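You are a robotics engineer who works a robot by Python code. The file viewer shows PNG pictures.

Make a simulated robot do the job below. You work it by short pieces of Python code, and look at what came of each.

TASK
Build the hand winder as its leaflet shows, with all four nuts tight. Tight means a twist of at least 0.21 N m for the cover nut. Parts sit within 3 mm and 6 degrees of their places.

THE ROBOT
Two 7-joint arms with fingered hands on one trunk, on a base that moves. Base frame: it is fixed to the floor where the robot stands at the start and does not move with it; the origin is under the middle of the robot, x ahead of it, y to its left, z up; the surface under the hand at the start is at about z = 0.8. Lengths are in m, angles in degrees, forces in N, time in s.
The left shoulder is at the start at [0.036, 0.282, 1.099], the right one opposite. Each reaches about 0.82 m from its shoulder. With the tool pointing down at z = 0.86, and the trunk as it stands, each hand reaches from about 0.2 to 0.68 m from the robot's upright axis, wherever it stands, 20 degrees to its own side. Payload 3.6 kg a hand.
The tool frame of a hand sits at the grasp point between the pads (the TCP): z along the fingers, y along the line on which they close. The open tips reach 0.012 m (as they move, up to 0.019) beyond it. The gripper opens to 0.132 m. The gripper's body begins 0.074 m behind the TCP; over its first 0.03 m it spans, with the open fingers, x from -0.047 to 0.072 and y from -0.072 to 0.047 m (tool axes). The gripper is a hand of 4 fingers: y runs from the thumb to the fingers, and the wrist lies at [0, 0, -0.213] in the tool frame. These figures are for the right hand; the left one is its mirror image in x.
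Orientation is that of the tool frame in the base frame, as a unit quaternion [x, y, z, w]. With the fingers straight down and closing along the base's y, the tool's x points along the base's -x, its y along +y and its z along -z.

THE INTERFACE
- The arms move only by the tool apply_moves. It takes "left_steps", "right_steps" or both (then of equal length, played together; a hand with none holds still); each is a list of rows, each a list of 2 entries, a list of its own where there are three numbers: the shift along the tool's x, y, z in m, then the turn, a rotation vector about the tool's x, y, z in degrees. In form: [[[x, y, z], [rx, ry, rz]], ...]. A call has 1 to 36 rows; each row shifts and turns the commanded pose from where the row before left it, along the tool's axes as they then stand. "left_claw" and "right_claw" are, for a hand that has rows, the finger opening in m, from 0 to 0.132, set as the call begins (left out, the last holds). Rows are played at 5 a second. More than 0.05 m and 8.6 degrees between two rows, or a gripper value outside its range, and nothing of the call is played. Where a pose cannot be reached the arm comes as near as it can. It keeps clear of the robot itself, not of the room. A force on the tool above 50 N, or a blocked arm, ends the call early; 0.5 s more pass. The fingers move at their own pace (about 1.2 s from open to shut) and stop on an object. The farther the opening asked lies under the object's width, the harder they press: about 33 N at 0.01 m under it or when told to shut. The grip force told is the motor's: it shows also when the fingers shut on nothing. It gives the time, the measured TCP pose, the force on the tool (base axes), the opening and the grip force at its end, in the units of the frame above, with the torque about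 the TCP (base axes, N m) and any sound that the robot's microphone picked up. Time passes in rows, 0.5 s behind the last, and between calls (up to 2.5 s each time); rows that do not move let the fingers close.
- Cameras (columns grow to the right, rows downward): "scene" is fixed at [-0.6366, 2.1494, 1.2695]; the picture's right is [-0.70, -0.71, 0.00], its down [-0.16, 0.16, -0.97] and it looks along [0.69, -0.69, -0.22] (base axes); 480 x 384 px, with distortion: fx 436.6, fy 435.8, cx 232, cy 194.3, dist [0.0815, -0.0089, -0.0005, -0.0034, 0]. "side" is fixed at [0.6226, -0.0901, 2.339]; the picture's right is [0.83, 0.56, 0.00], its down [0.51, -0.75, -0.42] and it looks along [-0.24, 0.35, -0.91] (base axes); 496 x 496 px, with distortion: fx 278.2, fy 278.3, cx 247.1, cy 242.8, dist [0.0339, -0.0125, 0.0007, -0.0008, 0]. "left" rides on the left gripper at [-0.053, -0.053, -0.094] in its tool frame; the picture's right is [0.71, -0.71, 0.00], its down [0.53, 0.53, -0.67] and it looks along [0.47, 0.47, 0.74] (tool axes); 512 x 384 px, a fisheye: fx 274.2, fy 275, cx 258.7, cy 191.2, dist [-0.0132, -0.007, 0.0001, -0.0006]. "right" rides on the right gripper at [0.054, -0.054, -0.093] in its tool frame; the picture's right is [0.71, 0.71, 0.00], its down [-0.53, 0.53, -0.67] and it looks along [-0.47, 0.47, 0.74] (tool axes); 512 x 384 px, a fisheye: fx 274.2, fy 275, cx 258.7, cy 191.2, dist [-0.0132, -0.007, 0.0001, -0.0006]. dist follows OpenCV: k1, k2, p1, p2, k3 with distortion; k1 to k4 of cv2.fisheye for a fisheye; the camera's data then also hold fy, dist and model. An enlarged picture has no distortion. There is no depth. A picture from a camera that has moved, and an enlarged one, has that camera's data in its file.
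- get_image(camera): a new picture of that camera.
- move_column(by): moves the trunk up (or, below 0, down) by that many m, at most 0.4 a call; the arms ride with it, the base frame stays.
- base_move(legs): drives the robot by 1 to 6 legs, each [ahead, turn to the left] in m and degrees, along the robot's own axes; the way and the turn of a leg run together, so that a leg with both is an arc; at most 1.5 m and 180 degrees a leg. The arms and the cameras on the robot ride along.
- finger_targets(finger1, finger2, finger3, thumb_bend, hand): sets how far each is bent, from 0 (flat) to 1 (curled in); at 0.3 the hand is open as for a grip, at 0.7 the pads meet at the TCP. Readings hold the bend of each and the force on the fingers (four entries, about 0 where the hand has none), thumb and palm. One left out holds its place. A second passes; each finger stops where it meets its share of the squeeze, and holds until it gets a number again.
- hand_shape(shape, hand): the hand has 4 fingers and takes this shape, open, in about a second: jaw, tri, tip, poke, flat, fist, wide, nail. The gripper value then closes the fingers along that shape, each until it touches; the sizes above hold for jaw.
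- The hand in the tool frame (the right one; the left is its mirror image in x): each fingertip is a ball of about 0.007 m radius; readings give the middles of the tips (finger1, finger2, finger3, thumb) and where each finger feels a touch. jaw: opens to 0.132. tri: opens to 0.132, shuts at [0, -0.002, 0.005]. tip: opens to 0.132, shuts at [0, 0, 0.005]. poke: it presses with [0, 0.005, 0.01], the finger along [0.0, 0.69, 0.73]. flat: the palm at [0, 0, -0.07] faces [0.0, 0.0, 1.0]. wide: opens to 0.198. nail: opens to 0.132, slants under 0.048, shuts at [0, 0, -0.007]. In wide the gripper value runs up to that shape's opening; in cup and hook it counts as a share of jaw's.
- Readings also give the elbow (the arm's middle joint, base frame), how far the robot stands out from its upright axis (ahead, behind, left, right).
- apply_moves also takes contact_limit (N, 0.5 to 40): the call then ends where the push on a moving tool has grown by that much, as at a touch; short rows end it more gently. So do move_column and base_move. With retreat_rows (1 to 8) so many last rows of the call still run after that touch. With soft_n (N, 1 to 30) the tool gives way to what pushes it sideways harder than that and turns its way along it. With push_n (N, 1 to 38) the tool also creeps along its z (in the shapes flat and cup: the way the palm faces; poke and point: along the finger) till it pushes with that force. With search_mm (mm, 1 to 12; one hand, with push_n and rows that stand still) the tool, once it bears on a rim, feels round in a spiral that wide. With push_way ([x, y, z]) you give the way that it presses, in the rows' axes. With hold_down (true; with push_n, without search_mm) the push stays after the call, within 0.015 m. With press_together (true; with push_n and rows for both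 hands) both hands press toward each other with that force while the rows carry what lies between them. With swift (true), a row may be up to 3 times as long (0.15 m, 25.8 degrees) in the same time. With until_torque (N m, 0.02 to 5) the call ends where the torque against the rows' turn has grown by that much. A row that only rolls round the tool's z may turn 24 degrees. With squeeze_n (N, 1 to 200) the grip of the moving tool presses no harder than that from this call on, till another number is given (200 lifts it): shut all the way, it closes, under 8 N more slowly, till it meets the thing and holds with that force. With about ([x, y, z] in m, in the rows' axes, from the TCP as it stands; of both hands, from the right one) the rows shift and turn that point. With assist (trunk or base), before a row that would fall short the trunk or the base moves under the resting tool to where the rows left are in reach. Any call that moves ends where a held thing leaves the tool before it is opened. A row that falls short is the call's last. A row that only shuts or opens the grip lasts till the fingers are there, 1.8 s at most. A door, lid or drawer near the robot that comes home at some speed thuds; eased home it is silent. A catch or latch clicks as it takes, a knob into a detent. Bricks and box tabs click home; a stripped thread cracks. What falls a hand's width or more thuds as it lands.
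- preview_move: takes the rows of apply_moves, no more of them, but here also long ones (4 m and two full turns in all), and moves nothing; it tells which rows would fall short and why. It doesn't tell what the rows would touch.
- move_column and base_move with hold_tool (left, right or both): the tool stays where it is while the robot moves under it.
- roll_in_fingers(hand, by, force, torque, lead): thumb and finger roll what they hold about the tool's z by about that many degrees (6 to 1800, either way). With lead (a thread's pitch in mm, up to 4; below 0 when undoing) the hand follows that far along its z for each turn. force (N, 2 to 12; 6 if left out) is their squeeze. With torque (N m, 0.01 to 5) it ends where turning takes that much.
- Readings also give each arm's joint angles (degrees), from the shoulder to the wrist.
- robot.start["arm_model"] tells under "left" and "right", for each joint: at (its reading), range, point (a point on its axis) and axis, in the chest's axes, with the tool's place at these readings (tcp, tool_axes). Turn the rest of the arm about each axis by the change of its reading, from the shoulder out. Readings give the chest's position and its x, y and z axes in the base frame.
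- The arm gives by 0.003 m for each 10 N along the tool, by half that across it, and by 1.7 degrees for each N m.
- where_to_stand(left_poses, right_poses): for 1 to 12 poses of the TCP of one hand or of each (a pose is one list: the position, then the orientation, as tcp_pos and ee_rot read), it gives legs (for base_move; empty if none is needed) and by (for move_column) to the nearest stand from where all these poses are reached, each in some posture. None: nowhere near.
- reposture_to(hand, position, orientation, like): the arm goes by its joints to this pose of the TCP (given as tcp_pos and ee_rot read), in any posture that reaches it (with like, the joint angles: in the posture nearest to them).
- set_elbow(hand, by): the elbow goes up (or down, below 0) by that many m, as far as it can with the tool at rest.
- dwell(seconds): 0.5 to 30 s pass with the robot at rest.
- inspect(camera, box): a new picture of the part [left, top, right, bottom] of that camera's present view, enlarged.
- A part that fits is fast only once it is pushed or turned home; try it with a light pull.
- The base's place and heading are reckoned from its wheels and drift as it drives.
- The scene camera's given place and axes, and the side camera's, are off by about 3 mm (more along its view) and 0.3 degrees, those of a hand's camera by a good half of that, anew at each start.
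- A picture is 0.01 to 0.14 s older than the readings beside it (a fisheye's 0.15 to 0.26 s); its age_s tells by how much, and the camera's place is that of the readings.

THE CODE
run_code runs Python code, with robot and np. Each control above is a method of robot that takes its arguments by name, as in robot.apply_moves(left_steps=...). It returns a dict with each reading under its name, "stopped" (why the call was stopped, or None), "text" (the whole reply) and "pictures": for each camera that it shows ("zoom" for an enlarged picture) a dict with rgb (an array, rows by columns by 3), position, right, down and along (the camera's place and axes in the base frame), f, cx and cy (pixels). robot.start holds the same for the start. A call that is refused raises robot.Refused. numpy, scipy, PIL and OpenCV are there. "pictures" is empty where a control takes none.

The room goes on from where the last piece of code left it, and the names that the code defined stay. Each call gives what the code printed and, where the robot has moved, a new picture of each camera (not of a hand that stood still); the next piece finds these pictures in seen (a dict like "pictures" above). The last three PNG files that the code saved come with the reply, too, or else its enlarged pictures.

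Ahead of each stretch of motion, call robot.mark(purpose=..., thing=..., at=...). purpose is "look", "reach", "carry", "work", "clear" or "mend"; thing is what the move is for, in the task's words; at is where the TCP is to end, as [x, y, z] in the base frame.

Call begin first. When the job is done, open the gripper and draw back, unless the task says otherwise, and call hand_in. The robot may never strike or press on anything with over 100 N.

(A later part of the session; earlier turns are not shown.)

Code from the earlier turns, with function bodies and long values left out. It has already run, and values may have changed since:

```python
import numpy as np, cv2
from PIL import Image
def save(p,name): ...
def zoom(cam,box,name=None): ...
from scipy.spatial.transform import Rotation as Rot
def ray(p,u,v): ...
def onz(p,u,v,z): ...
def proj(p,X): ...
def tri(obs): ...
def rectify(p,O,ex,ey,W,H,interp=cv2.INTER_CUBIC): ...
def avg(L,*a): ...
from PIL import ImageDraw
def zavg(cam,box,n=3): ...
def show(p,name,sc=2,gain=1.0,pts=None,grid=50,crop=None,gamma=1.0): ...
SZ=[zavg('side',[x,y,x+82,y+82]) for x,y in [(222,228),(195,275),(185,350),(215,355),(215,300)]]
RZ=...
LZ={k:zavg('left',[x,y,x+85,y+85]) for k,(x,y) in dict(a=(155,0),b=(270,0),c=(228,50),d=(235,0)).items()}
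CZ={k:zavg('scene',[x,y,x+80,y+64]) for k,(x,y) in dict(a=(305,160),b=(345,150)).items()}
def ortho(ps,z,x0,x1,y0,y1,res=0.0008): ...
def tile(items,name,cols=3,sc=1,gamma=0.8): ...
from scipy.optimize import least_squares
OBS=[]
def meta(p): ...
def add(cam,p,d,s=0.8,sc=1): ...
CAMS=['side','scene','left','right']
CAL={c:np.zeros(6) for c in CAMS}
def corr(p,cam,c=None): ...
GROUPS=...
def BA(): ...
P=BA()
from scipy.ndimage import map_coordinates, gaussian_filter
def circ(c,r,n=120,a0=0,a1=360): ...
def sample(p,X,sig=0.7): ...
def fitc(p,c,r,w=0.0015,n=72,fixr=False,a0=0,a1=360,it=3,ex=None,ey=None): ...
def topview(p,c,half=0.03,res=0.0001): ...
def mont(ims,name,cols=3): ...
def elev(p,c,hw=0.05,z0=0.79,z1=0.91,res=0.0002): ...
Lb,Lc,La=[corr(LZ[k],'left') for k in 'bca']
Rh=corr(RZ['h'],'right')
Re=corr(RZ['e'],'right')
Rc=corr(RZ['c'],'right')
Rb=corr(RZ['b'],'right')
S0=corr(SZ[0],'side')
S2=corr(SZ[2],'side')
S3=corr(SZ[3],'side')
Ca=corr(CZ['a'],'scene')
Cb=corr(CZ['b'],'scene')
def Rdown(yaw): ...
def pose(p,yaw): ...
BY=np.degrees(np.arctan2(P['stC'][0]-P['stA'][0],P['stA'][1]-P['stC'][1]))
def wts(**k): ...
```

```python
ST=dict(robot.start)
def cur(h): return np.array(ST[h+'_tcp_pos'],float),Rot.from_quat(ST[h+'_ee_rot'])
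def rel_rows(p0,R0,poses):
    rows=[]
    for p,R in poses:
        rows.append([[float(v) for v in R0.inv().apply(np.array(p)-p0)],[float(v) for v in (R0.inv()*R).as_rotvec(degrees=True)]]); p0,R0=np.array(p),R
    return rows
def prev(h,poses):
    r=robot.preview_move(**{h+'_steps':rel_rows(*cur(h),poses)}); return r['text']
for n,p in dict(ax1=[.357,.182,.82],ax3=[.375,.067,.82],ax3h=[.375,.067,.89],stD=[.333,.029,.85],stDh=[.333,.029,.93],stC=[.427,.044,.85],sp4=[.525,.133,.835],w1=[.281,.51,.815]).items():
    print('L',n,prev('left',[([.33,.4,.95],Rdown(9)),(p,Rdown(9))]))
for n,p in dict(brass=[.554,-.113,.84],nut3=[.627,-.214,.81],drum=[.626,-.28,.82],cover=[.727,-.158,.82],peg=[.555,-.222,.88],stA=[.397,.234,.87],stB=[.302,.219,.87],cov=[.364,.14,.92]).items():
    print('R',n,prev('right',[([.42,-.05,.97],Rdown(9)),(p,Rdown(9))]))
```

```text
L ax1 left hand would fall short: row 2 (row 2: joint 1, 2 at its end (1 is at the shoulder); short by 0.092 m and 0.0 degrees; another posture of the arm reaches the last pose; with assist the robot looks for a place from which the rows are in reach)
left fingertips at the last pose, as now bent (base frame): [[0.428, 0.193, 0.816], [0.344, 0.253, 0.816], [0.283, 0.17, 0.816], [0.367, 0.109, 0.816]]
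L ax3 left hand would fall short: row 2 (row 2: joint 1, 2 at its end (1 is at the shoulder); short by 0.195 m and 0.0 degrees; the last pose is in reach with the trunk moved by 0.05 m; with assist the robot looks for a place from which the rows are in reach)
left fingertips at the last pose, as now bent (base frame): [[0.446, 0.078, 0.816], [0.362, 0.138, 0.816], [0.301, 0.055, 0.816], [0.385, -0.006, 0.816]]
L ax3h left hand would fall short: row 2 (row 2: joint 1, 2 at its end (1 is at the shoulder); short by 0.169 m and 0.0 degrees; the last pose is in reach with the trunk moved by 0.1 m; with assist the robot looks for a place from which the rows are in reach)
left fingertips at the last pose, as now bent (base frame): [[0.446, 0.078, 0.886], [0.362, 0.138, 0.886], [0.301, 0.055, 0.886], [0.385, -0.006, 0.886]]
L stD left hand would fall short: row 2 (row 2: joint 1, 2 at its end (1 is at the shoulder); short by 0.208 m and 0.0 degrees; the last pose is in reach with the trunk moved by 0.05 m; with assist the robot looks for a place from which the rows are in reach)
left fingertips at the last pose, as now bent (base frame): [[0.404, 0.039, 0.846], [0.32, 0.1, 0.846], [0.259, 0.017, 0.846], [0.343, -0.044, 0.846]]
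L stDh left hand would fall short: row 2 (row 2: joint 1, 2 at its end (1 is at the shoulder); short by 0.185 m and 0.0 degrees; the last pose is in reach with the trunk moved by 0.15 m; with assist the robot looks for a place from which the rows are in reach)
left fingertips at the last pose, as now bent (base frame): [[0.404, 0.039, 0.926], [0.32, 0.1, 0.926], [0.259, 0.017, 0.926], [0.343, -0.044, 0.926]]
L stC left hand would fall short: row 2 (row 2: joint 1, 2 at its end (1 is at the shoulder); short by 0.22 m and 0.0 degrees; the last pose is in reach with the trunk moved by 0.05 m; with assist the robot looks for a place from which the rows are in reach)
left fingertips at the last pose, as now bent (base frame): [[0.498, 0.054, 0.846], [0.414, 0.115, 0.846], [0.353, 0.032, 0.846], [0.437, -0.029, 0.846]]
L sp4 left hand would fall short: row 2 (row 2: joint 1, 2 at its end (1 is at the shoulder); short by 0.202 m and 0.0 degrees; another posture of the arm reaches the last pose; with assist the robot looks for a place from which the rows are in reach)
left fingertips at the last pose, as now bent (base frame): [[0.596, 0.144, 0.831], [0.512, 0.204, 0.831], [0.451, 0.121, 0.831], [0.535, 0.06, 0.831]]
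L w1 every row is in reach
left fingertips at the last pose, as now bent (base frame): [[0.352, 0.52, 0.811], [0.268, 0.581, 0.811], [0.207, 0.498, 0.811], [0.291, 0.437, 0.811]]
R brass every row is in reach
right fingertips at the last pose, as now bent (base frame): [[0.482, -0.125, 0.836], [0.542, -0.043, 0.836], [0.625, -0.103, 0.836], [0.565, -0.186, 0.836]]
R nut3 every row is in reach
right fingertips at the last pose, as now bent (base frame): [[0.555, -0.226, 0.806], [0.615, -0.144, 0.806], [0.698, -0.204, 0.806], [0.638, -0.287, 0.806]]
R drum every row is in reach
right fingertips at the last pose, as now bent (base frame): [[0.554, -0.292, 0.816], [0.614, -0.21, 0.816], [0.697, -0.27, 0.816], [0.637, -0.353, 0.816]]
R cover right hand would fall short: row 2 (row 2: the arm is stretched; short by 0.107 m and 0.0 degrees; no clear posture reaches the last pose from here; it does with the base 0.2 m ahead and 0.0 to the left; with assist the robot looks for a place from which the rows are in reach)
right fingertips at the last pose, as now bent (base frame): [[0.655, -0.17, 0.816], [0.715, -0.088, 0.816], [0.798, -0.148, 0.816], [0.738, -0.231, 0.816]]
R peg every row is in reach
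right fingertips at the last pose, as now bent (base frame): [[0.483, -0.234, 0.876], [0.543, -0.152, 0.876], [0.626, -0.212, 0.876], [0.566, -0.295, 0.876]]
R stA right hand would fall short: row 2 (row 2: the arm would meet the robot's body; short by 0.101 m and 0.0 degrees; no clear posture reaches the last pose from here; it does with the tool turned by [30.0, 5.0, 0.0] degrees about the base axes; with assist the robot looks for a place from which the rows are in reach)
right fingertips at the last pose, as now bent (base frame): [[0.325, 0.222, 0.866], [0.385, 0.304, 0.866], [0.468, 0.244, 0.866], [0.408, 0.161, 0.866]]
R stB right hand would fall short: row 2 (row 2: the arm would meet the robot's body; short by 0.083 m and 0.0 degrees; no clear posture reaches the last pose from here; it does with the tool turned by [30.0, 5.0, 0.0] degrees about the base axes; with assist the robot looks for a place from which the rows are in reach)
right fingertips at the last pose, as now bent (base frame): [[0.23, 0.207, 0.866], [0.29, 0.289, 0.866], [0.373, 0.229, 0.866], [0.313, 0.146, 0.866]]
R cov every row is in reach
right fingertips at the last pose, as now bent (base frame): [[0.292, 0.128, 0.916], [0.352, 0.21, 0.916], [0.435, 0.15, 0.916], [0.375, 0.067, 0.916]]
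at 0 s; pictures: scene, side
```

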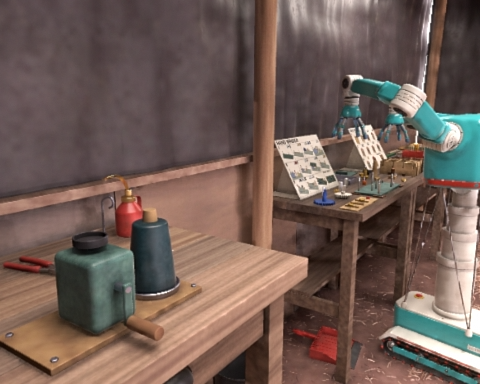

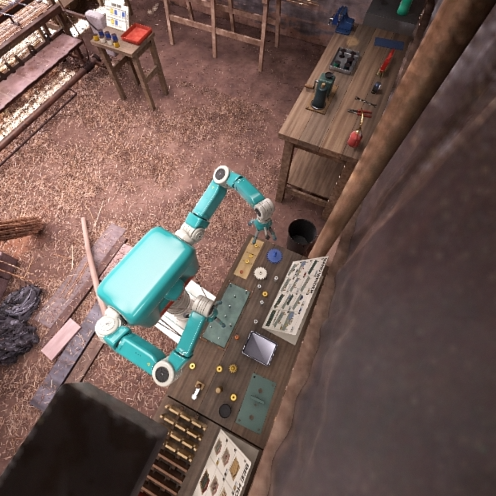

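```python
z=zoom('scene',[270,190,480,384]); show(z,'a.png',2,gamma=0.7)
z2=zoom('side',[80,200,260,400]); show(z2,'b.png',2,gamma=0.8)
AM=robot.start['arm_model']
def fk_chest(h,q):
    m=AM[h]; R=np.eye(3); t=np.zeros(3); pts=[];axs=[]
    for i in range(7):
        a=np.array(m['axis'][i]);a=a/np.linalg.norm(a);pt=np.array(m['point'][i])
        pts.append(R@pt+t); axs.append(R@a)
        Ri=Rot.from_rotvec(a*np.radians(q[i]-m['at'][i])).as_matrix()
        t=t+R@(pt-Ri@pt); R=R@Ri
    return R@np.array(m['tcp'])+t, R@np.array(m['tool_axes']).T, np.array(pts),np.array(axs)
def chest(st=None,dz=0,dx=0,dy=0,turn=0):
    st=ST if st is None else st
    Rz=Rot.from_euler('z',turn,degrees=True).as_matrix()
    return np.array(st['chest position'])+[dx,dy,dz], Rz@np.array(st['chest axes']).T
def fk(h,q,C=None):
    c,Rc=chest() if C is None else C
    p,R,pts,ax=fk_chest(h,q); return c+Rc@p,Rc@R,c+pts@Rc.T,ax@Rc.T
def ik(h,p,R,q0,C=None,it=60,center=0.0):
    rng=np.array(AM[h]['range']);q=np.array(q0,float);Rm=R.as_matrix()
    for k in range(it):
        pp,RR,pts,ax=fk(h,q,C)
        e=np.r_[np.array(p)-pp,0.3*Rot.from_matrix(Rm@RR.T).as_rotvec()]
        J=np.r_[np.cross(ax,pp-pts).T,0.3*ax.T]
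        Jp=J.T@np.linalg.inv(J@J.T+1e-4*np.eye(6)); dq=np.degrees(Jp@e)
        if center and k<it-8:
            g=20*(np.exp(-(q-rng[:,0])/12)-np.exp(-(rng[:,1]-q)/12)); dq+=center*(np.eye(7)-Jp@J)@g
        q=np.clip(q+dq*min(1,20/max(np.abs(dq).max(),1e-9)),rng[:,0],rng[:,1])
    return q,np.linalg.norm(e),np.minimum(q-rng[:,0],rng[:,1]-q).min()
for h in ('left','right'):
    print(fk(h,ST[h+'_joint angles'])[0],fk(h,ST[h+'_joint angles'])[2])
    print(fk_chest(h,np.zeros(7))[:2])
seedL=[80,40,-40,90,80,-100,0]
LP=dict(w1=[.281,.51,.815],w1h=[.281,.51,.92],blue=[.406,.517,.84],ax1=[.357,.182,.82],ax3=[.375,.067,.82],ax3h=[.375,.067,.91],stD=[.333,.029,.85],stDh=[.333,.029,.93],stC=[.427,.044,.85],sp4=[.525,.133,.835],stBh=[.302,.219,.93])
rs=np.random.RandomState(0)
for n in ('w1','ax3'):
    sols=[]
    for k in range(30):
        rng=np.array(AM['left']['range']); q,e,m=ik('left',LP[n],Rdown(9),rs.uniform(rng[:,0],rng[:,1]),chest(dz=0.12),center=1)
        if e<1e-3: sols.append((round(m),q.round(0),fk('left',q,chest(dz=.12))[2][3].round(2)))
    print(n)
    for s in sorted(sols,key=lambda s:-s[0]): print(s)
```

```text
[0.3244 0.4787 1.1046] [[0.0295 0.2148 1.0982]
 [0.0351 0.2826 1.0986]
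 [0.0327 0.3661 1.1408]
 [0.0544 0.5572 1.2485]
 [0.1452 0.5485 1.2808]
 [0.3243 0.4786 1.3175]
 [0.3244 0.4786 1.2625]]
(array([ 0.0197,  0.2827, -0.8115]), array([[-0.    ,  1.    ,  0.0007],
       [ 1.    ,  0.0001,  0.0001],
       [ 0.0001,  0.0007, -1.    ]]))
[0.3525 0.0064 1.0531] [[ 0.0295 -0.2144  1.0983]
 [ 0.0505 -0.276   1.1178]
 [ 0.144  -0.2774  1.1209]
 [ 0.3623 -0.2545  1.1405]
 [ 0.3788 -0.169   1.1824]
 [ 0.3525  0.0062  1.266 ]
 [ 0.3525  0.0062  1.211 ]]
(array([ 0.0197, -0.2826, -0.8114]), array([[-0.    ,  1.    ,  0.0009],
       [ 1.0001, -0.    ,  0.0002],
       [ 0.0002,  0.0009, -1.0001]]))
w1
(34, array([ -11.,   71.,   -9.,  110., -116.,   76.,  -62.]), array([0.01, 0.58, 1.11]))
(34, array([-12.,  66.,  -5., 110.,  62., -80., 116.]), array([0.  , 0.57, 1.09]))
(34, array([ -11.,   72.,  -10.,  110., -115.,   74.,  -61.]), array([0.01, 0.58, 1.12]))
(34, array([ -12.,   68.,   -6.,  110., -117.,   79.,  -63.]), array([0.01, 0.57, 1.1 ]))
(34, array([ -10.,   75.,  -14.,  110., -113.,   72.,  -60.]), array([0.02, 0.58, 1.13]))
(34, array([ -11.,   71.,   -9.,  110., -116.,   76.,  -62.]), array([0.01, 0.58, 1.11]))
(33, array([  1.,  87., -33., 111.,  73., -58., 126.]), array([0.05, 0.59, 1.19]))
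(32, array([  58.,   95., -106.,  112., -102.,   38.,  -47.]), array([0.12, 0.58, 1.26]))
(32, array([  56.,   96., -102.,  112., -102.,   39.,  -47.]), array([0.12, 0.58, 1.26]))
(32, array([ 31.,  95., -72., 112.,  77., -45., 130.]), array([0.1 , 0.59, 1.23]))
(23, array([  73.,   93., -124.,  112., -102.,   33.,  -45.]), array([0.14, 0.58, 1.27]))
(21, array([ 73.,  -2., 123., 112., -59., -80.,  -5.]), array([0.33, 0.23, 1.09]))
(21, array([ 73.,  -2., 123., 112., -59., -80.,  -5.]), array([0.33, 0.23, 1.09]))
(21, array([ 73.,  -2., 123., 112., -59., -80.,  -6.]), array([0.33, 0.23, 1.09]))
(20, array([ 72.,  -3., 122., 112., -58., -81.,  -5.]), array([0.32, 0.23, 1.09]))
(20, array([ 72.,  -3., 123., 112., -59., -80.,  -5.]), array([0.33, 0.23, 1.09]))
(19, array([ 70.,  -4., 120., 112., -57., -83.,  -4.]), array([0.32, 0.23, 1.08]))
(9, array([  41.,  -10.,   85.,  112.,  142.,  106., -163.]), array([0.22, 0.23, 0.97]))
(9, array([  41.,  -10.,   85.,  112.,  142.,  106., -163.]), array([0.22, 0.23, 0.97]))
(5, array([ 84.,   7., 137., 111., 114.,  66., 167.]), array([0.35, 0.26, 1.16]))
(5, array([ 84.,   7., 137., 111., 114.,  66., 167.]), array([0.35, 0.26, 1.16]))
(5, array([ 84.,   7., 137., 111., 114.,  66., 167.]), array([0.35, 0.26, 1.16]))
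ax3
(45, array([  76.,   28.,  -95.,   99., -108.,   68.,    9.]), array([0.35, 0.33, 1.15]))
(44, array([  73.,   28.,  -92.,   99., -110.,   71.,    8.]), array([0.34, 0.33, 1.14]))
(39, array([  87.,   26., -108.,   98., -100.,   55.,   13.]), array([0.36, 0.3 , 1.2 ]))
(37, array([  66.,   28.,  -83.,   99., -115.,   78.,    5.]), array([0.33, 0.34, 1.1 ]))
(33, array([  62.,   27.,  -79.,   99., -117.,   82.,    3.]), array([0.32, 0.35, 1.09]))
(7, array([  35.,   11.,  -45.,   98.,   32., -108.,  159.]), array([0.22, 0.3 , 0.97]))
(7, array([  36.,   12.,  -46.,   98.,   34., -108.,  160.]), array([0.23, 0.31, 0.97]))
(7, array([  35.,   11.,  -45.,   98.,   32., -108.,  159.]), array([0.22, 0.3 , 0.97]))
(6, array([  93.,   23., -115.,   98.,   85.,  -49., -166.]), array([0.36, 0.28, 1.23]))
(6, array([  34.,   10.,  -44.,   98.,   31., -109.,  158.]), array([0.22, 0.3 , 0.96]))
(6, array([  93.,   23., -115.,   98.,   85.,  -49., -166.]), array([0.36, 0.28, 1.23]))
(6, array([  34.,   11.,  -45.,   98.,   31., -109.,  158.]), array([0.22, 0.3 , 0.96]))
(6, array([  92.,   23., -114.,   98.,   84.,  -49., -166.]), array([0.36, 0.28, 1.22]))
at 0 s; pictures: a.png, b.png
```

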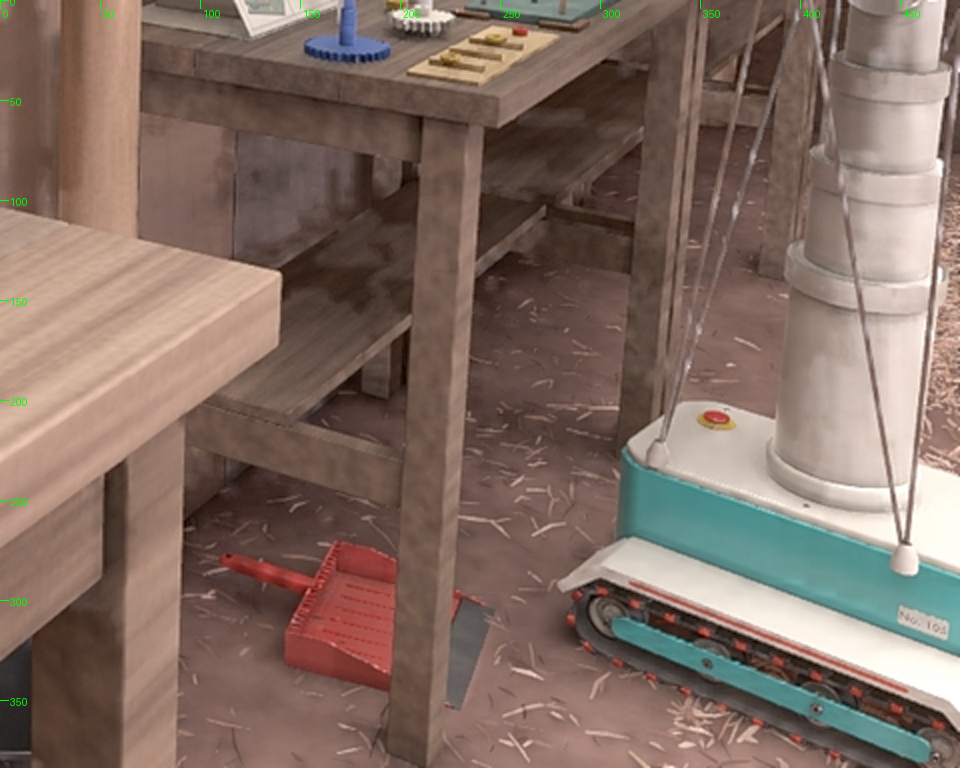

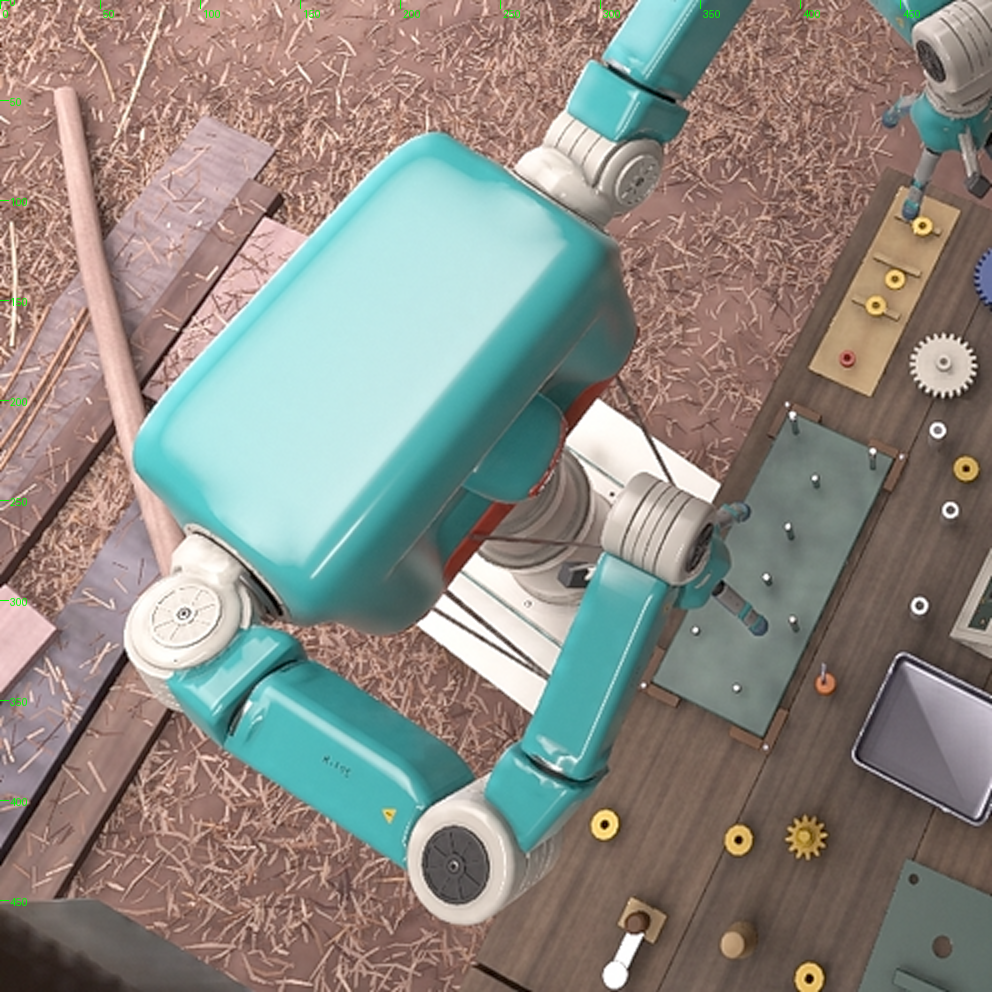

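```python
RP=dict(brass=[.554,-.113,.84],ax3=[.375,.067,.86],ax3h=[.375,.067,.93],nut3=[.627,-.214,.81],drum=[.626,-.28,.82],stA=[.397,.234,.87],stB=[.302,.219,.87],stD=[.333,.029,.87],pegh=[.4125,-.04,.95],ax1h=[.357,.182,.92],cov=[.364,.14,.92])
for dz in (0.05,0.1,0.15,0.2):
    print('dz',dz)
    for h,D,seed in (('left',LP,[60,50,-80,100,-108,68,0]),('right',RP,[76,28,-95,99,72,-68,0])):
        o=[]
        for n,p in D.items():
            q,e,m=ik(h,p,Rdown(9),seed,chest(dz=dz),center=1); o.append('%s %s'%(n,round(m) if e<1e-3 else 'X%.0f'%(e*1000)))
        print('  ',h,', '.join(o))
q,e,m=ik('right',RP['ax3'],Rdown(9),ST['right_joint angles'],chest(dz=.12),center=1);print(q.round(),e,m)
sc=corr(z,'scene')
for n,uv in dict(dustpan1=(460,707),dustpan2=(492,608),legNL=(420,765),trackfront=(590,650)).items(): print(n,onz(sc,uv[0]/2,uv[1]/2,0))
print('shelf',onz(sc,290/2,420/2,0.3),onz(sc,545/2,205/2,0.3),'legNR',onz(sc,640/2,445/2,0),'fender',onz(sc,560/2,583/2,0.17))
```

```text
dz 0.05
   left w1 24, w1h 19, blue 47, ax1 23, ax3 38, ax3h 33, stD 33, stDh 30, stC 42, sp4 42, stBh 4
   right brass 43, ax3 34, ax3h 38, nut3 25, drum 32, stA X114, stB 4, stD 41, pegh 41, ax1h 15, cov 24
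dz 0.1
   left w1 29, w1h 21, blue 51, ax1 28, ax3 43, ax3h 35, stD 37, stDh 32, stC 44, sp4 45, stBh 6
   right brass 46, ax3 31, ax3h 35, nut3 X11, drum 9, stA X182, stB 0, stD 38, pegh 43, ax1h 12, cov 21
dz 0.15
   left w1 36, w1h 24, blue 57, ax1 35, ax3 47, ax3h 39, stD 43, stDh 35, stC 45, sp4 48, stBh 9
   right brass 42, ax3 28, ax3h 32, nut3 X28, drum X22, stA X207, stB X50, stD 36, pegh 45, ax1h 8, cov 18
dz 0.2
   left w1 44, w1h 29, blue 65, ax1 42, ax3 45, ax3h 44, stD 42, stDh 39, stC 42, sp4 44, stBh 14
   right brass 32, ax3 24, ax3h 29, nut3 X50, drum X46, stA X223, stB X113, stD 33, pegh 47, ax1h 3, cov 14
[ 83.   7. -89.  79.  80. -73.  -9.] 2.300628322297949e-16 29.981468764240937
dustpan1 [0.2641 0.4271 0.    ]
dustpan2 [0.3449 0.204  0.    ]
legNL [0.2404 0.5568 0.    ]
trackfront [0.2086 0.2047 0.    ]
shelf [0.5039 0.454  0.3   ] [ 0.6724 -0.5319  0.3   ] legNR [ 0.4134 -0.3854  0.    ] fender [0.1833 0.3602 0.17  ]
at 0 s; pictures: none, as the robot has not moved
```

```python
from scipy.spatial.transform import Slerp
CMD={h:cur(h) for h in ('left','right')}
LOG=[]
def upd(r,quiet=False,hands=('left','right')):
    for k,v in r.items():
        if k not in('pictures','text'): ST[k]=v
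    LOG.append({k:v for k,v in r.items() if k!='pictures'})
    if not quiet:
        keys=set(r.keys())
        extra=[l for l in r['text'].split('\n') if l.split(':')[0] not in robot.start.keys()]
        print('t',r.get('clock'),'stopped',r.get('stopped'),extra)
        for h in hands: brief(h)
def brief(h):
    p,R=cur(h); pc,Rc=CMD[h]
    print(' ',h,p,'err',((p-pc)*1000).round(1),(R*Rc.inv()).as_rotvec(degrees=True).round(2),'F',ST[h+'_ft_force'],'M',ST[h+'_moment'],'w',ST[h+'_width'],'grip',ST[h+'_finger_force'],ST[h+'_finger forces'],'q',np.round(ST[h+'_joint angles']).astype(int))
def tips(h): print('  tips',(np.array(ST[h+'_fingertips'])*1000).round(1).tolist())
def mark(purpose,thing,at): robot.mark(purpose=purpose,thing=thing,at=[round(float(v),4) for v in at])
def path(p0,R0,wps,v=0.04,w=7.0,n=None,blend=0.03,rot=(0,1)):
    """smooth poses through way points; the turn is spread over the part rot of the way"""
    pts=[np.array(p0,float)]+[np.array(p,float) for p in wps[0]]; R1=wps[1]
    D=[pts[0]]
    for i in range(1,len(pts)-1):
        a,b,c=pts[i-1],pts[i],pts[i+1]
        la=np.linalg.norm(b-a);lc=np.linalg.norm(c-b)
        s=b+(a-b)/max(la,1e-9)*min(blend,la*(0.5 if i>1 else 0.6)); e=b+(c-b)/max(lc,1e-9)*min(blend,lc*(0.5 if i<len(pts)-2 else 0.6))
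        for t in np.linspace(0,1,12): D.append((1-t)**2*s+2*t*(1-t)*b+t*t*e)
    D.append(pts[-1]); D=np.array(D); L=np.r_[0,np.cumsum(np.linalg.norm(np.diff(D,axis=0),axis=1))]
    rv=(R0.inv()*R1).as_rotvec() if not isinstance(R1,tuple) else np.radians(R1[0]); ang=np.degrees(np.linalg.norm(rv))
    if n is None: n=int(max(2,np.ceil(L[-1]/v/0.75),np.ceil(ang/(rot[1]-rot[0])/w/0.75)))
    t=np.linspace(0,1,401); vel=np.minimum(1,np.minimum(t/0.22,(1-t)/0.28)); S=np.r_[0,np.cumsum((vel[1:]+vel[:-1])/2)]; S/=S[-1]
    s=np.interp(np.arange(1,n+1)/n,t,S); out=[]
    for x in s:
        p=np.array([np.interp(x*L[-1],L,D[:,k]) for k in range(3)]) if L[-1]>1e-9 else D[-1]
        out.append((p,R0*Rot.from_rotvec(rv*np.clip((x-rot[0])/(rot[1]-rot[0]),0,1))))
    return out
def play(left=None,right=None,quiet=False,**kw):
    a={}
    for h,ps in (('left',left),('right',right)):
        if ps is not None: a[h+'_steps']=rel_rows(*CMD[h],ps)
    r=robot.apply_moves(**a,**kw); upd(r,True); LOG.pop()
    for h,ps in (('left',left),('right',right)):
        if ps is not None:
            CMD[h]=ps[-1]
            if r['stopped'] or 'push_n' in kw or 'soft_n' in kw: CMD[h]=(cur(h)[0],ps[-1][1])
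    upd(r,quiet,[h for h,ps in (('left',left),('right',right)) if ps is not None]); return r
def pv(h,ps): print(robot.preview_move(**{h+'_steps':rel_rows(*CMD[h],ps)})['text'].split('\n')[0])
def go(h,pts,R=None,claw=None,v=0.04,w=7.0,n=None,blend=0.03,rot=(0,1),hold=0,**kw):
    ps=path(*CMD[h],(pts,CMD[h][1] if R is None else R),v,w,n,blend,rot); ps=ps+[ps[-1]]*hold
    if claw is not None: kw[h+'_claw']=claw
    return play(**{h:ps},**kw)
mark('reach','washer',[.292,.394,.87])
r=robot.move_column(by=0.10,hold_tool='both'); upd(r)
print(r['chest position'],r['chest axes'],r['left_elbow'],r['right_elbow'])
ps=path(*CMD['left'],([[.292,.394,.875]],Rdown(BY+45)))
pv('left',ps)
pv('left',ps+path(*ps[-1],([[.292,.394,.82],[.292,.394,.91],[.375,.067,.91],[.375,.067,.82]],Rdown(BY+45)),n=20))
```

```text
t 2.2 stopped None []
  left [0.3273 0.4775 1.1027] err [ 0.3 -2.2 -0.1] [0.   0.11 0.  ] F [1.0, -0.1, -0.3] M [0.0, 0.02, -0.01] w 0.1322 grip 0.0 [0.1, 0.0, 0.1, 0.1, 0.1, 0.1] q [ 10 101   5 114 -74  98 -62]
  right [0.3543 0.0059 1.0519] err [ 0.2 -1.2 -0.1] [0.   0.11 0.  ] F [0.2, 0.0, 0.4] M [-0.03, 0.01, 0.02] w 0.1318 grip 0.0 [0.1, 0.1, 0.0, 0.1, 0.0, 0.0] q [  82   19  -56  102   86 -108    6]
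[0.0044, 0.0003, 1.1983] [[0.9999, 0.0, -0.0156], [0.0, 1.0, -0.0001], [0.0156, 0.0001, 0.9999]] [0.0624, 0.5877, 1.267] [0.3538, -0.2733, 1.1816]
every row is in reach
left hand would fall short: row 25, 26, 27, 28, 29, 30, 31 (row 25: the arm would meet the other arm; short by 0.019 m and 0.0 degrees; the last pose is in reach with the trunk moved by 0.05 m; with assist the robot looks for a place from which the rows are in reach)
at 2 s; pictures: scene, side
```

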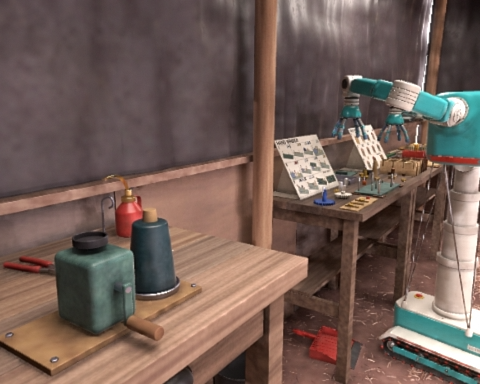

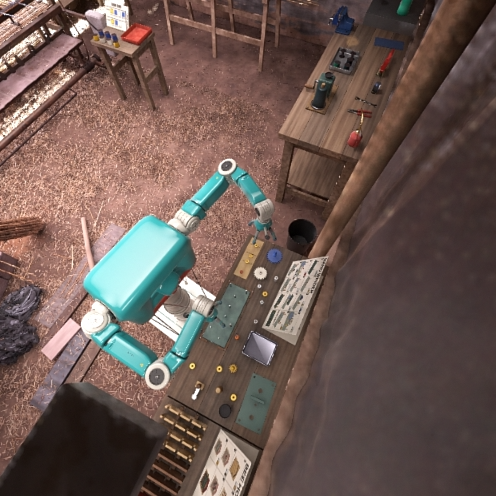

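```python
CMD={h:cur(h) for h in ('left','right')}
pl=path(*CMD['left'],([[.2923,.3941,.868]],Rdown(BY-45)))
pr=path(*CMD['right'],([[.5536,-.113,.925]],Rdown(BY)),n=len(pl))
pv('left',pl);pv('right',pr)
mark('reach','washer',[.2923,.3941,.868])
r=play(left=pl,right=pr,left_claw=0.042,right_claw=0.045)
tips('left');tips('right')
```

```text
every row is in reach
every row is in reach
t 5.2 stopped None ["left joints allow a turn about the tool's z of: [90.0, -270.0]", "right joints allow a turn about the tool's z of: [250.0, -120.0]"]
  left [0.2917 0.3948 0.8689] err [-0.6  0.7  0.9] [ 0.07 -0.14  0.22] F [-0.5, 0.1, -0.4] M [-0.01, 0.0, -0.04] w 0.0414 grip 0.1 [0.0, 0.0, 0.0, 0.1, 0.1, 0.1] q [   8   77  -25  129 -112   84  -79]
  right [ 0.5515 -0.1136  0.9271] err [-2.1 -0.6  2.1] [ 0.12 -0.11 -0.09] F [-0.2, -0.8, -0.3] M [0.03, 0.02, 0.03] w 0.0454 grip 0.1 [0.0, 0.1, 0.0, 0.0, 0.0, 0.0] q [ 76  26 -67  64  79 -88 -48]
  tips [[-26.9, 0.1, 5.2], [-0.1, 27.1, 4.4], [27.1, 0.8, 5.2], [0.3, -27.3, 5.1]]
  tips [[28.8, -1.0, 4.9], [0.3, 29.1, 4.8], [-29.1, 0.6, 4.7], [-0.4, -29.1, 5.7]]
at 5 s; pictures: scene, right, left, side
```

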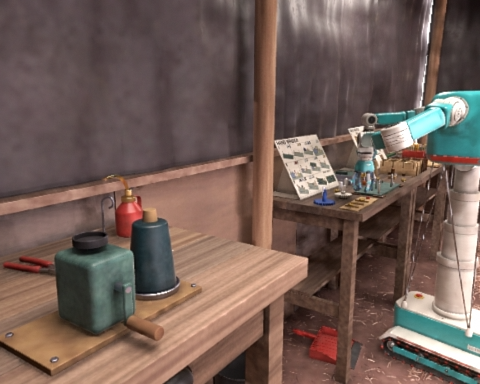

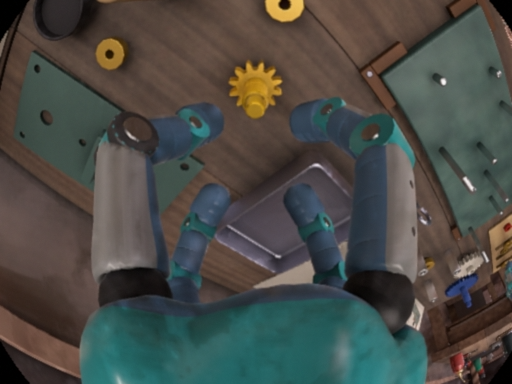

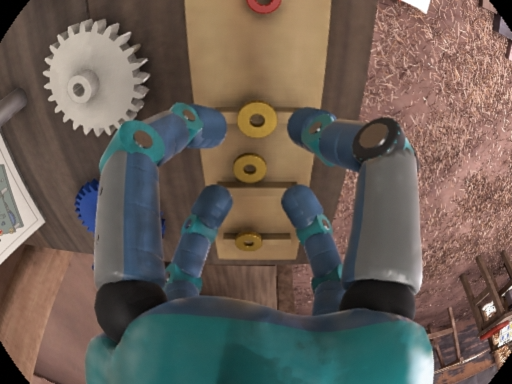

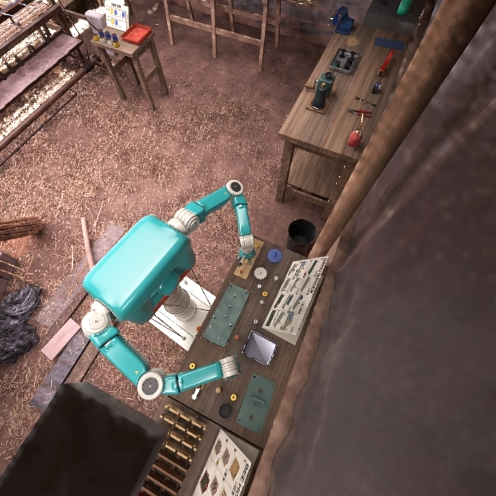

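```python
r=robot.get_image(camera='left'); print(r.keys()); print(r['text'])
print(meta(r['pictures']['left']), meta(seen['left']))
z=zavg('scene',[328,135,408,199]); zc=corr(z,'scene')
zs=zavg('side',[210,220,292,302])
mont([elev(zc,cur('left')[0],0.09,0.79,1.02,0.0003),topview(corr(zs,'side'),cur('left')[0]+[0,0,.04],0.1,0.0003)],'a.png')
def zat(cam,X,half=42,n=2):
    p=robot.get_image(camera=cam)['pictures'][cam]; u,v=proj(corr(p,cam),X); H,W=p['rgb'].shape[:2]
    u=float(np.clip(u,half,W-half));v=float(np.clip(v,half,H-half))
    return zavg(cam,[round(u-half),round(v-half),round(u+half),round(v+half)],n)
Z={n:zat('left',P[n]) for n in ('w3','w2','w1','white','collar')}
ims=[topview(corr(Z[n],'left'),P[n],0.02,0.0001) for n in Z]
ZR={n:zat('right',P[n]) for n in ('brass','nut2','nut3','sFR','pPeg','pGuide','stC','ax3')}
ims+=[topview(corr(ZR[n],'right'),P[n],0.02,0.0001) for n in ZR]
mont(ims,'b.png',5)
```

```text
dict_keys(['stopped', 'text', 'taken', 'pictures'])
taken
{'position': array([0.3045, 0.3213, 0.9611]), 'right': array([-0.9865, -0.1639, -0.0008]), 'down': array([-0.1222,  0.7324,  0.6697]), 'along': array([-0.1093,  0.6607, -0.7426]), 'f': 274.2, 'cx': 258.7, 'cy': 191.2, 'fy': 275.0, 'dist': array([-0.0132, -0.007 ,  0.0001, -0.0006]), 'model': 'fisheye', 'age_s': 0.189} {'position': array([0.3045, 0.3213, 0.9611]), 'right': array([-0.9865, -0.1639, -0.0008]), 'down': array([-0.1222,  0.7324,  0.6697]), 'along': array([-0.1093,  0.6607, -0.7426]), 'f': 274.2, 'cx': 258.7, 'cy': 191.2, 'fy': 275.0, 'dist': array([-0.0132, -0.007 ,  0.0001, -0.0006]), 'model': 'fisheye', 'age_s': 0.189}
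at 5 s; pictures: a.png, b.png
```

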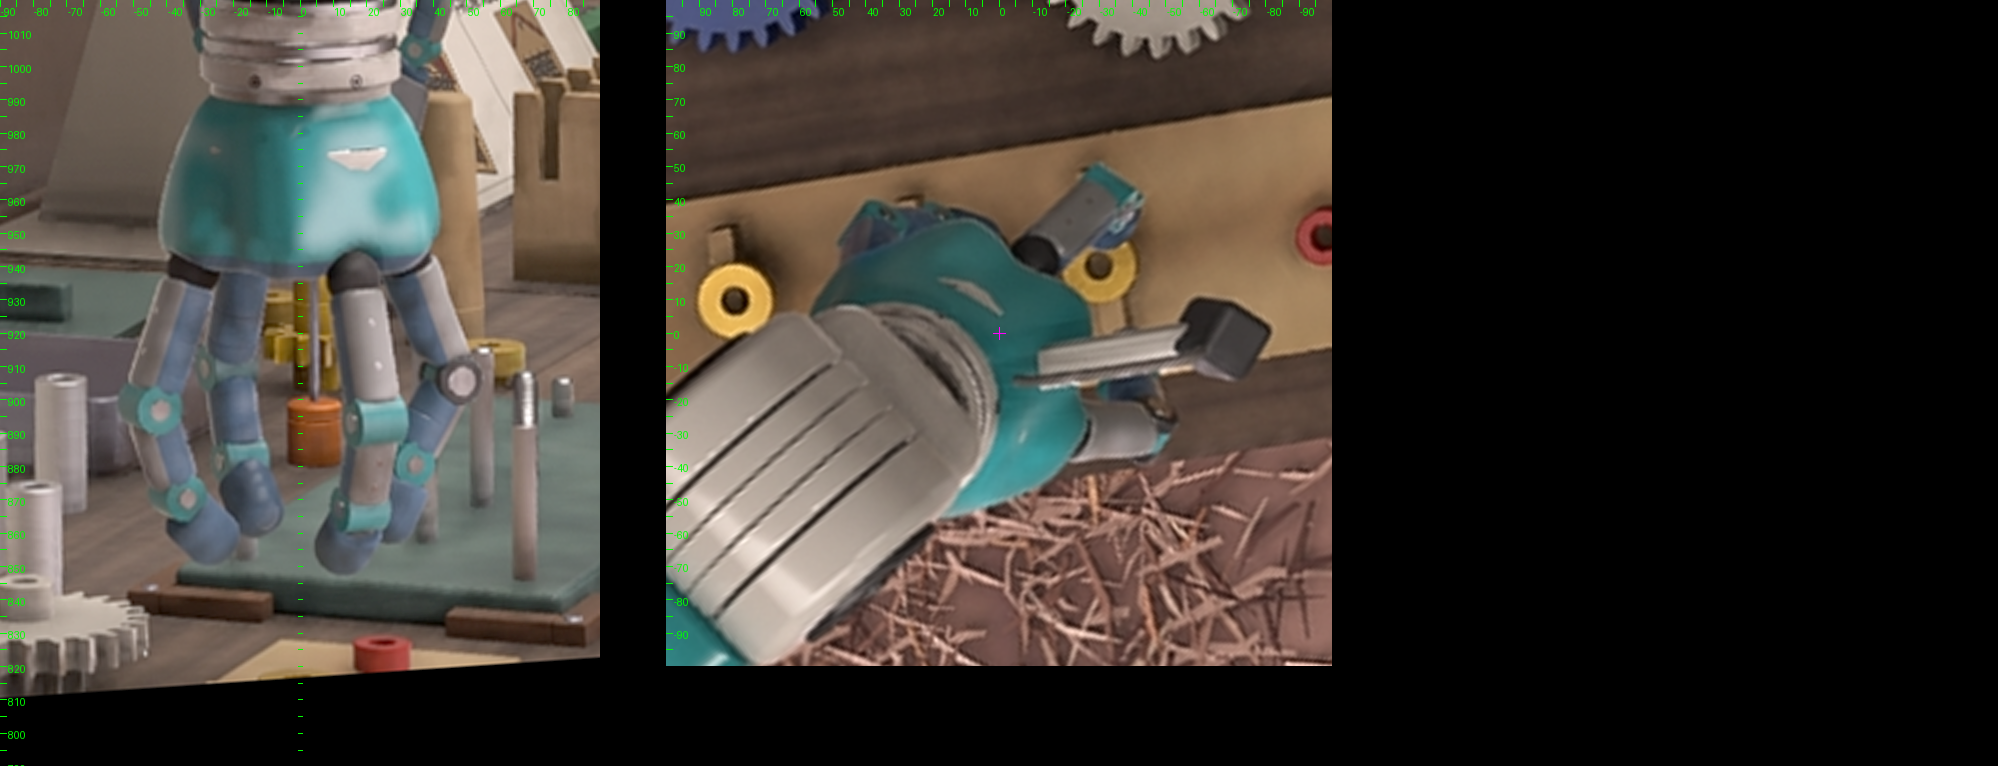

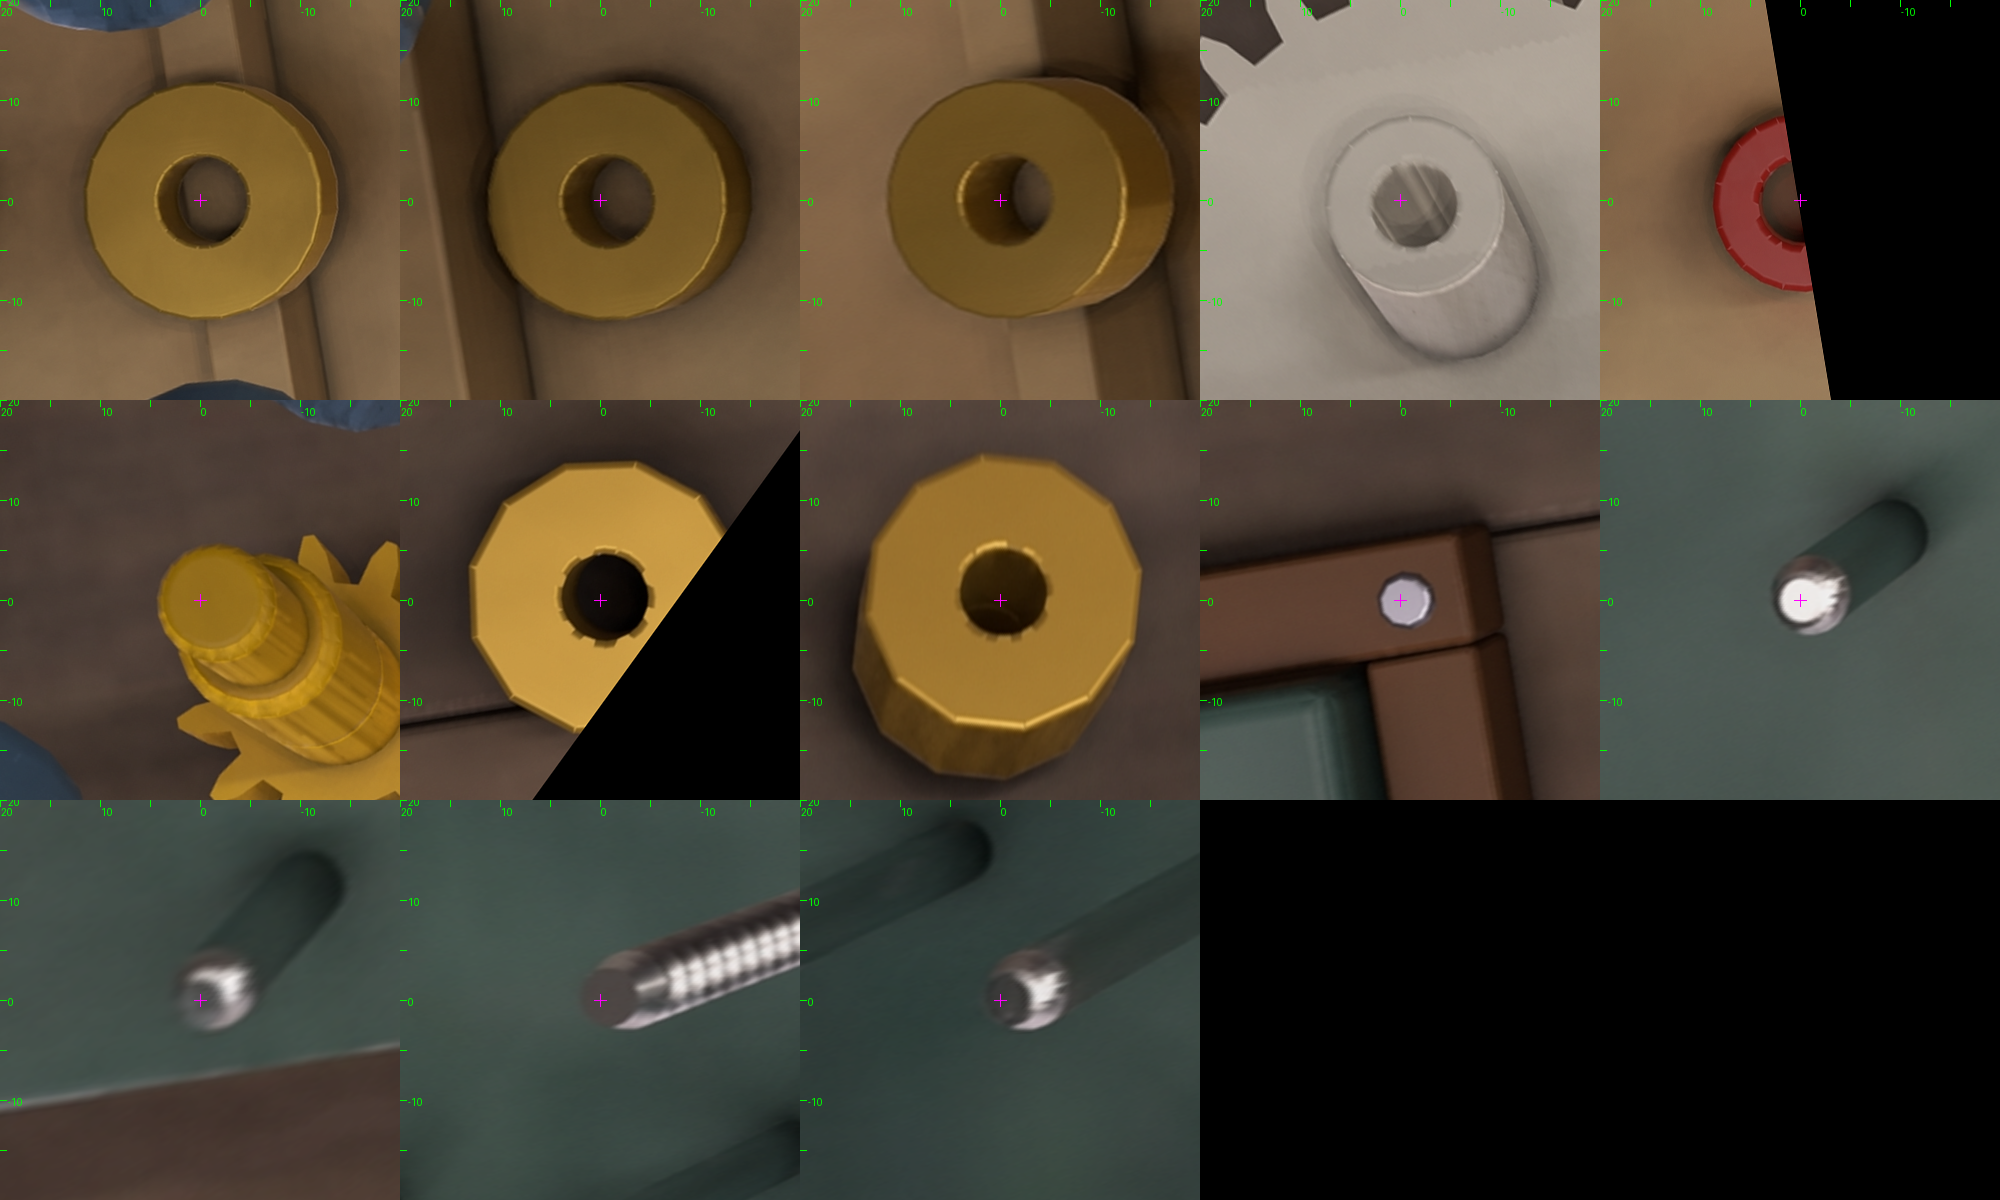

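```python
def addw(cam,p,name,X,s_mm=0.25):
    pc=corr(p,cam); u,v=proj(pc,X); u2,v2=proj(pc,np.array(X)+pc['right']*s_mm*1e-3)
    OBS.append((cam,meta(p),name,u,v,max(0.6,abs(u2-u))))
for n,(dx,dy) in dict(w3=(-.15,-.25),w2=(-.15,-.7),w1=(.05,-.5),white=(-.5,-1.4)).items(): addw('left',Z[n],n,P[n]+[dx*1e-3,dy*1e-3,0])
for n,(dx,dy) in dict(brass=(-.2,-1.5),nut2=(.3,-.5),nut3=(.8,-.3),sFR=(0,-.6),pPeg=(0,-.2),pGuide=(0,-.5),stC=(.3,-.9),ax3=(.1,-.8)).items(): addw('right',ZR[n],n,P[n]+[dx*1e-3,dy*1e-3,0])
P=BA()
for n in ('w1','w2','w3','ax1','ax2','ax3','stA','brass','white'): print(n,P[n])
MOUNT={'left':np.array([-.053,-.053,-.094]),'right':np.array([.054,-.054,-.093])}
def camR(p):
    R=np.array([p['right'],p['down'],p['along']]).T; U,_,Vt=np.linalg.svd(R); return Rot.from_matrix(U@Vt)
RM={h:Rot.from_quat(robot.start[h+'_ee_rot']).inv()*camR(robot.start['pictures'][h]) for h in MOUNT}
def tcp_of(p,h):
    R=camR(p)*RM[h].inv(); return np.array(p['position'])-R.apply(MOUNT[h]),R
def now(h): return tcp_of(robot.get_image(camera=h)['pictures'][h],h)
for h in MOUNT:
    p,R=now(h); print(h,p,(p-CMD[h][0])*1000,(R*CMD[h][1].inv()).as_rotvec(degrees=True))
c,rr,e=fitc(corr(Z['w3'],'left'),P['w3'],0.0117,w=0.0008);print(c,rr,e)
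```

```text
right nut3 [-0.7  1.4]
scene peg [-2.3  0. ]
right brass [0.3 1.7]
side [-0.6  0.4 -1.5] [0.05 0.02 0.05]
scene [-1.3 -0.  -6.6] [0.06 0.38 0.16]
left [ 0.9 -1.3  0.4] [0.04 0.02 0.05]
right [0.1 2.3 0.2] [ 0.02  0.01 -0.05]
w1 [0.2808 0.5108 0.8155]
w2 [0.2906 0.4373 0.8073]
w3 [0.2923 0.3943 0.8154]
ax1 [0.357  0.1816 0.845 ]
ax2 [0.3667 0.1197 0.8648]
ax3 [0.3753 0.0667 0.8449]
stA [0.3969 0.2341 0.8779]
brass [ 0.5538 -0.1145  0.8609]
white [0.3978 0.3763 0.8306]
left [0.2922 0.3955 0.8673] [-0.1487  1.3642 -0.7146] [0.1429 0.0031 0.3317]
right [ 0.552  -0.1131  0.9247] [-1.5755 -0.0991 -0.3066] [ 0.0704 -0.1497 -0.1409]
[0.2923 0.3943 0.8154] 0.011654358960611264 2.8028020404703992e-05
at 5 s; pictures: none, as the robot has not moved
```

```python
def sync(h):
    CMD[h]=now(h); return CMD[h]
def still(h,n,**kw): return play(**{h:[CMD[h]]*n},**kw)
def shut(h,sq,claw=0.0,n=1,**kw):
    r=still(h,n,squeeze_n=sq,**{h+'_claw':claw},**kw); tips(h); return r
YL=Rdown(BY-45)
sync('left'); g=np.array([*P['w3'][:2],0.8183])
mark('reach','washer',g)
go('left',[g],YL,v=0.025)
print(now('left')[0]-g)
shut('left',8)
```

```text
t 6.3 stopped None ["left joints allow a turn about the tool's z of: [100.0, -280.0]"]
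  left [0.2922 0.3937 0.8207] err [-0.1 -0.6  2.4] [ 0.14  0.07 -0.15] F [-0.5, -0.1, 0.2] M [-0.03, 0.02, 0.01] w 0.0414 grip 0.1 [0.0, 0.1, 0.1, 0.1, 0.1, 0.0] q [   7   72  -31  124 -119   81  -82]
[-0.0007 -0.0004  0.0009]
t 7.9 stopped None ['left_mean force: [0.01, -0.17, 0.36]', 'left_touch: [[-0.0102, 0.0012, 0.0045], [0.0011, 0.0116, 0.0053], [0.0108, -0.0009, 0.0052], [-0.0014, -0.0103, 0.0047]]', 'right_mean force: [-0.21, -0.07, 0.05]', "left joints allow a turn about the tool's z of: [100.0, -280.0]"]
  left [0.2902 0.3941 0.8195] err [-2.1 -0.2  1.2] [ 0.14  0.07 -0.15] F [-0.6, 0.3, -0.6] M [0.03, 0.0, -0.02] w 0.0197 grip 8.0 [6.5, 6.6, 6.3, 0.0, 6.8, 0.0] q [   7   72  -30  124 -119   81  -82]
  tips [[-16.1, -0.9, 5.1], [0.1, 16.0, 4.8], [15.4, 0.3, 5.0], [0.1, -15.2, 5.4]]
at 8 s; pictures: scene, left, side
```

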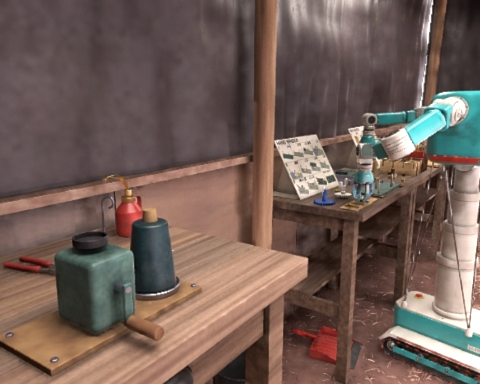

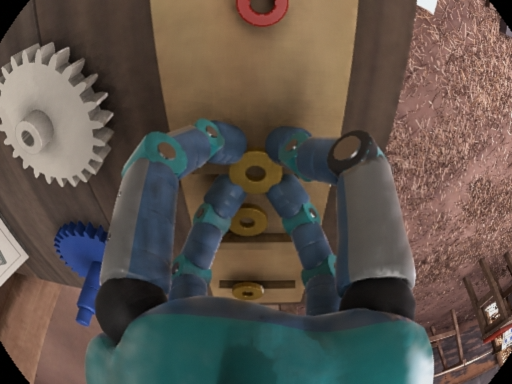

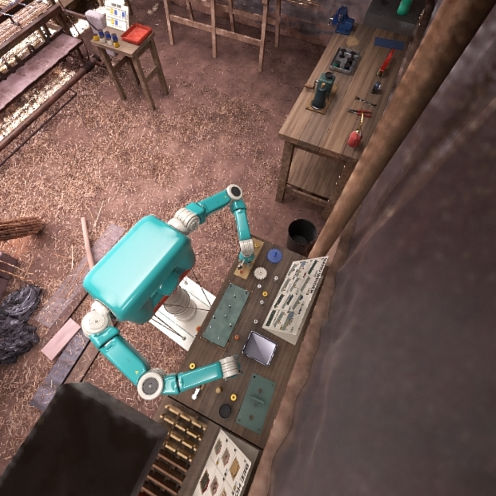

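```python
p,R=now('left'); print(p, (p-CMD['left'][0])*1000)
z=zat('left',P['w3']); zc=corr(z,'left')
c,rr,e=fitc(zc,P['w3'],0.00465,w=0.001); print(c,rr,e)
c2,rr,e=fitc(zc,c,0.01165,w=0.0008); print(c2,rr,e)
print('in tool',R.inv().apply(c-p)*1000)
show(zc,'a.png',2,pts=[circ(c,0.00465),circ(c2,rr)])
```

```text
[0.2903 0.3925 0.8198] [-2.041  -1.7968  1.5087]
[0.2908 0.3936 0.8154] 0.004634205198676199 5.0623066649076035e-05
[0.2907 0.3935 0.8154] 0.01200020000527005 9.322709412380286e-05
in tool [0.2594 1.2157 4.3664]
at 8 s; pictures: a.png
```

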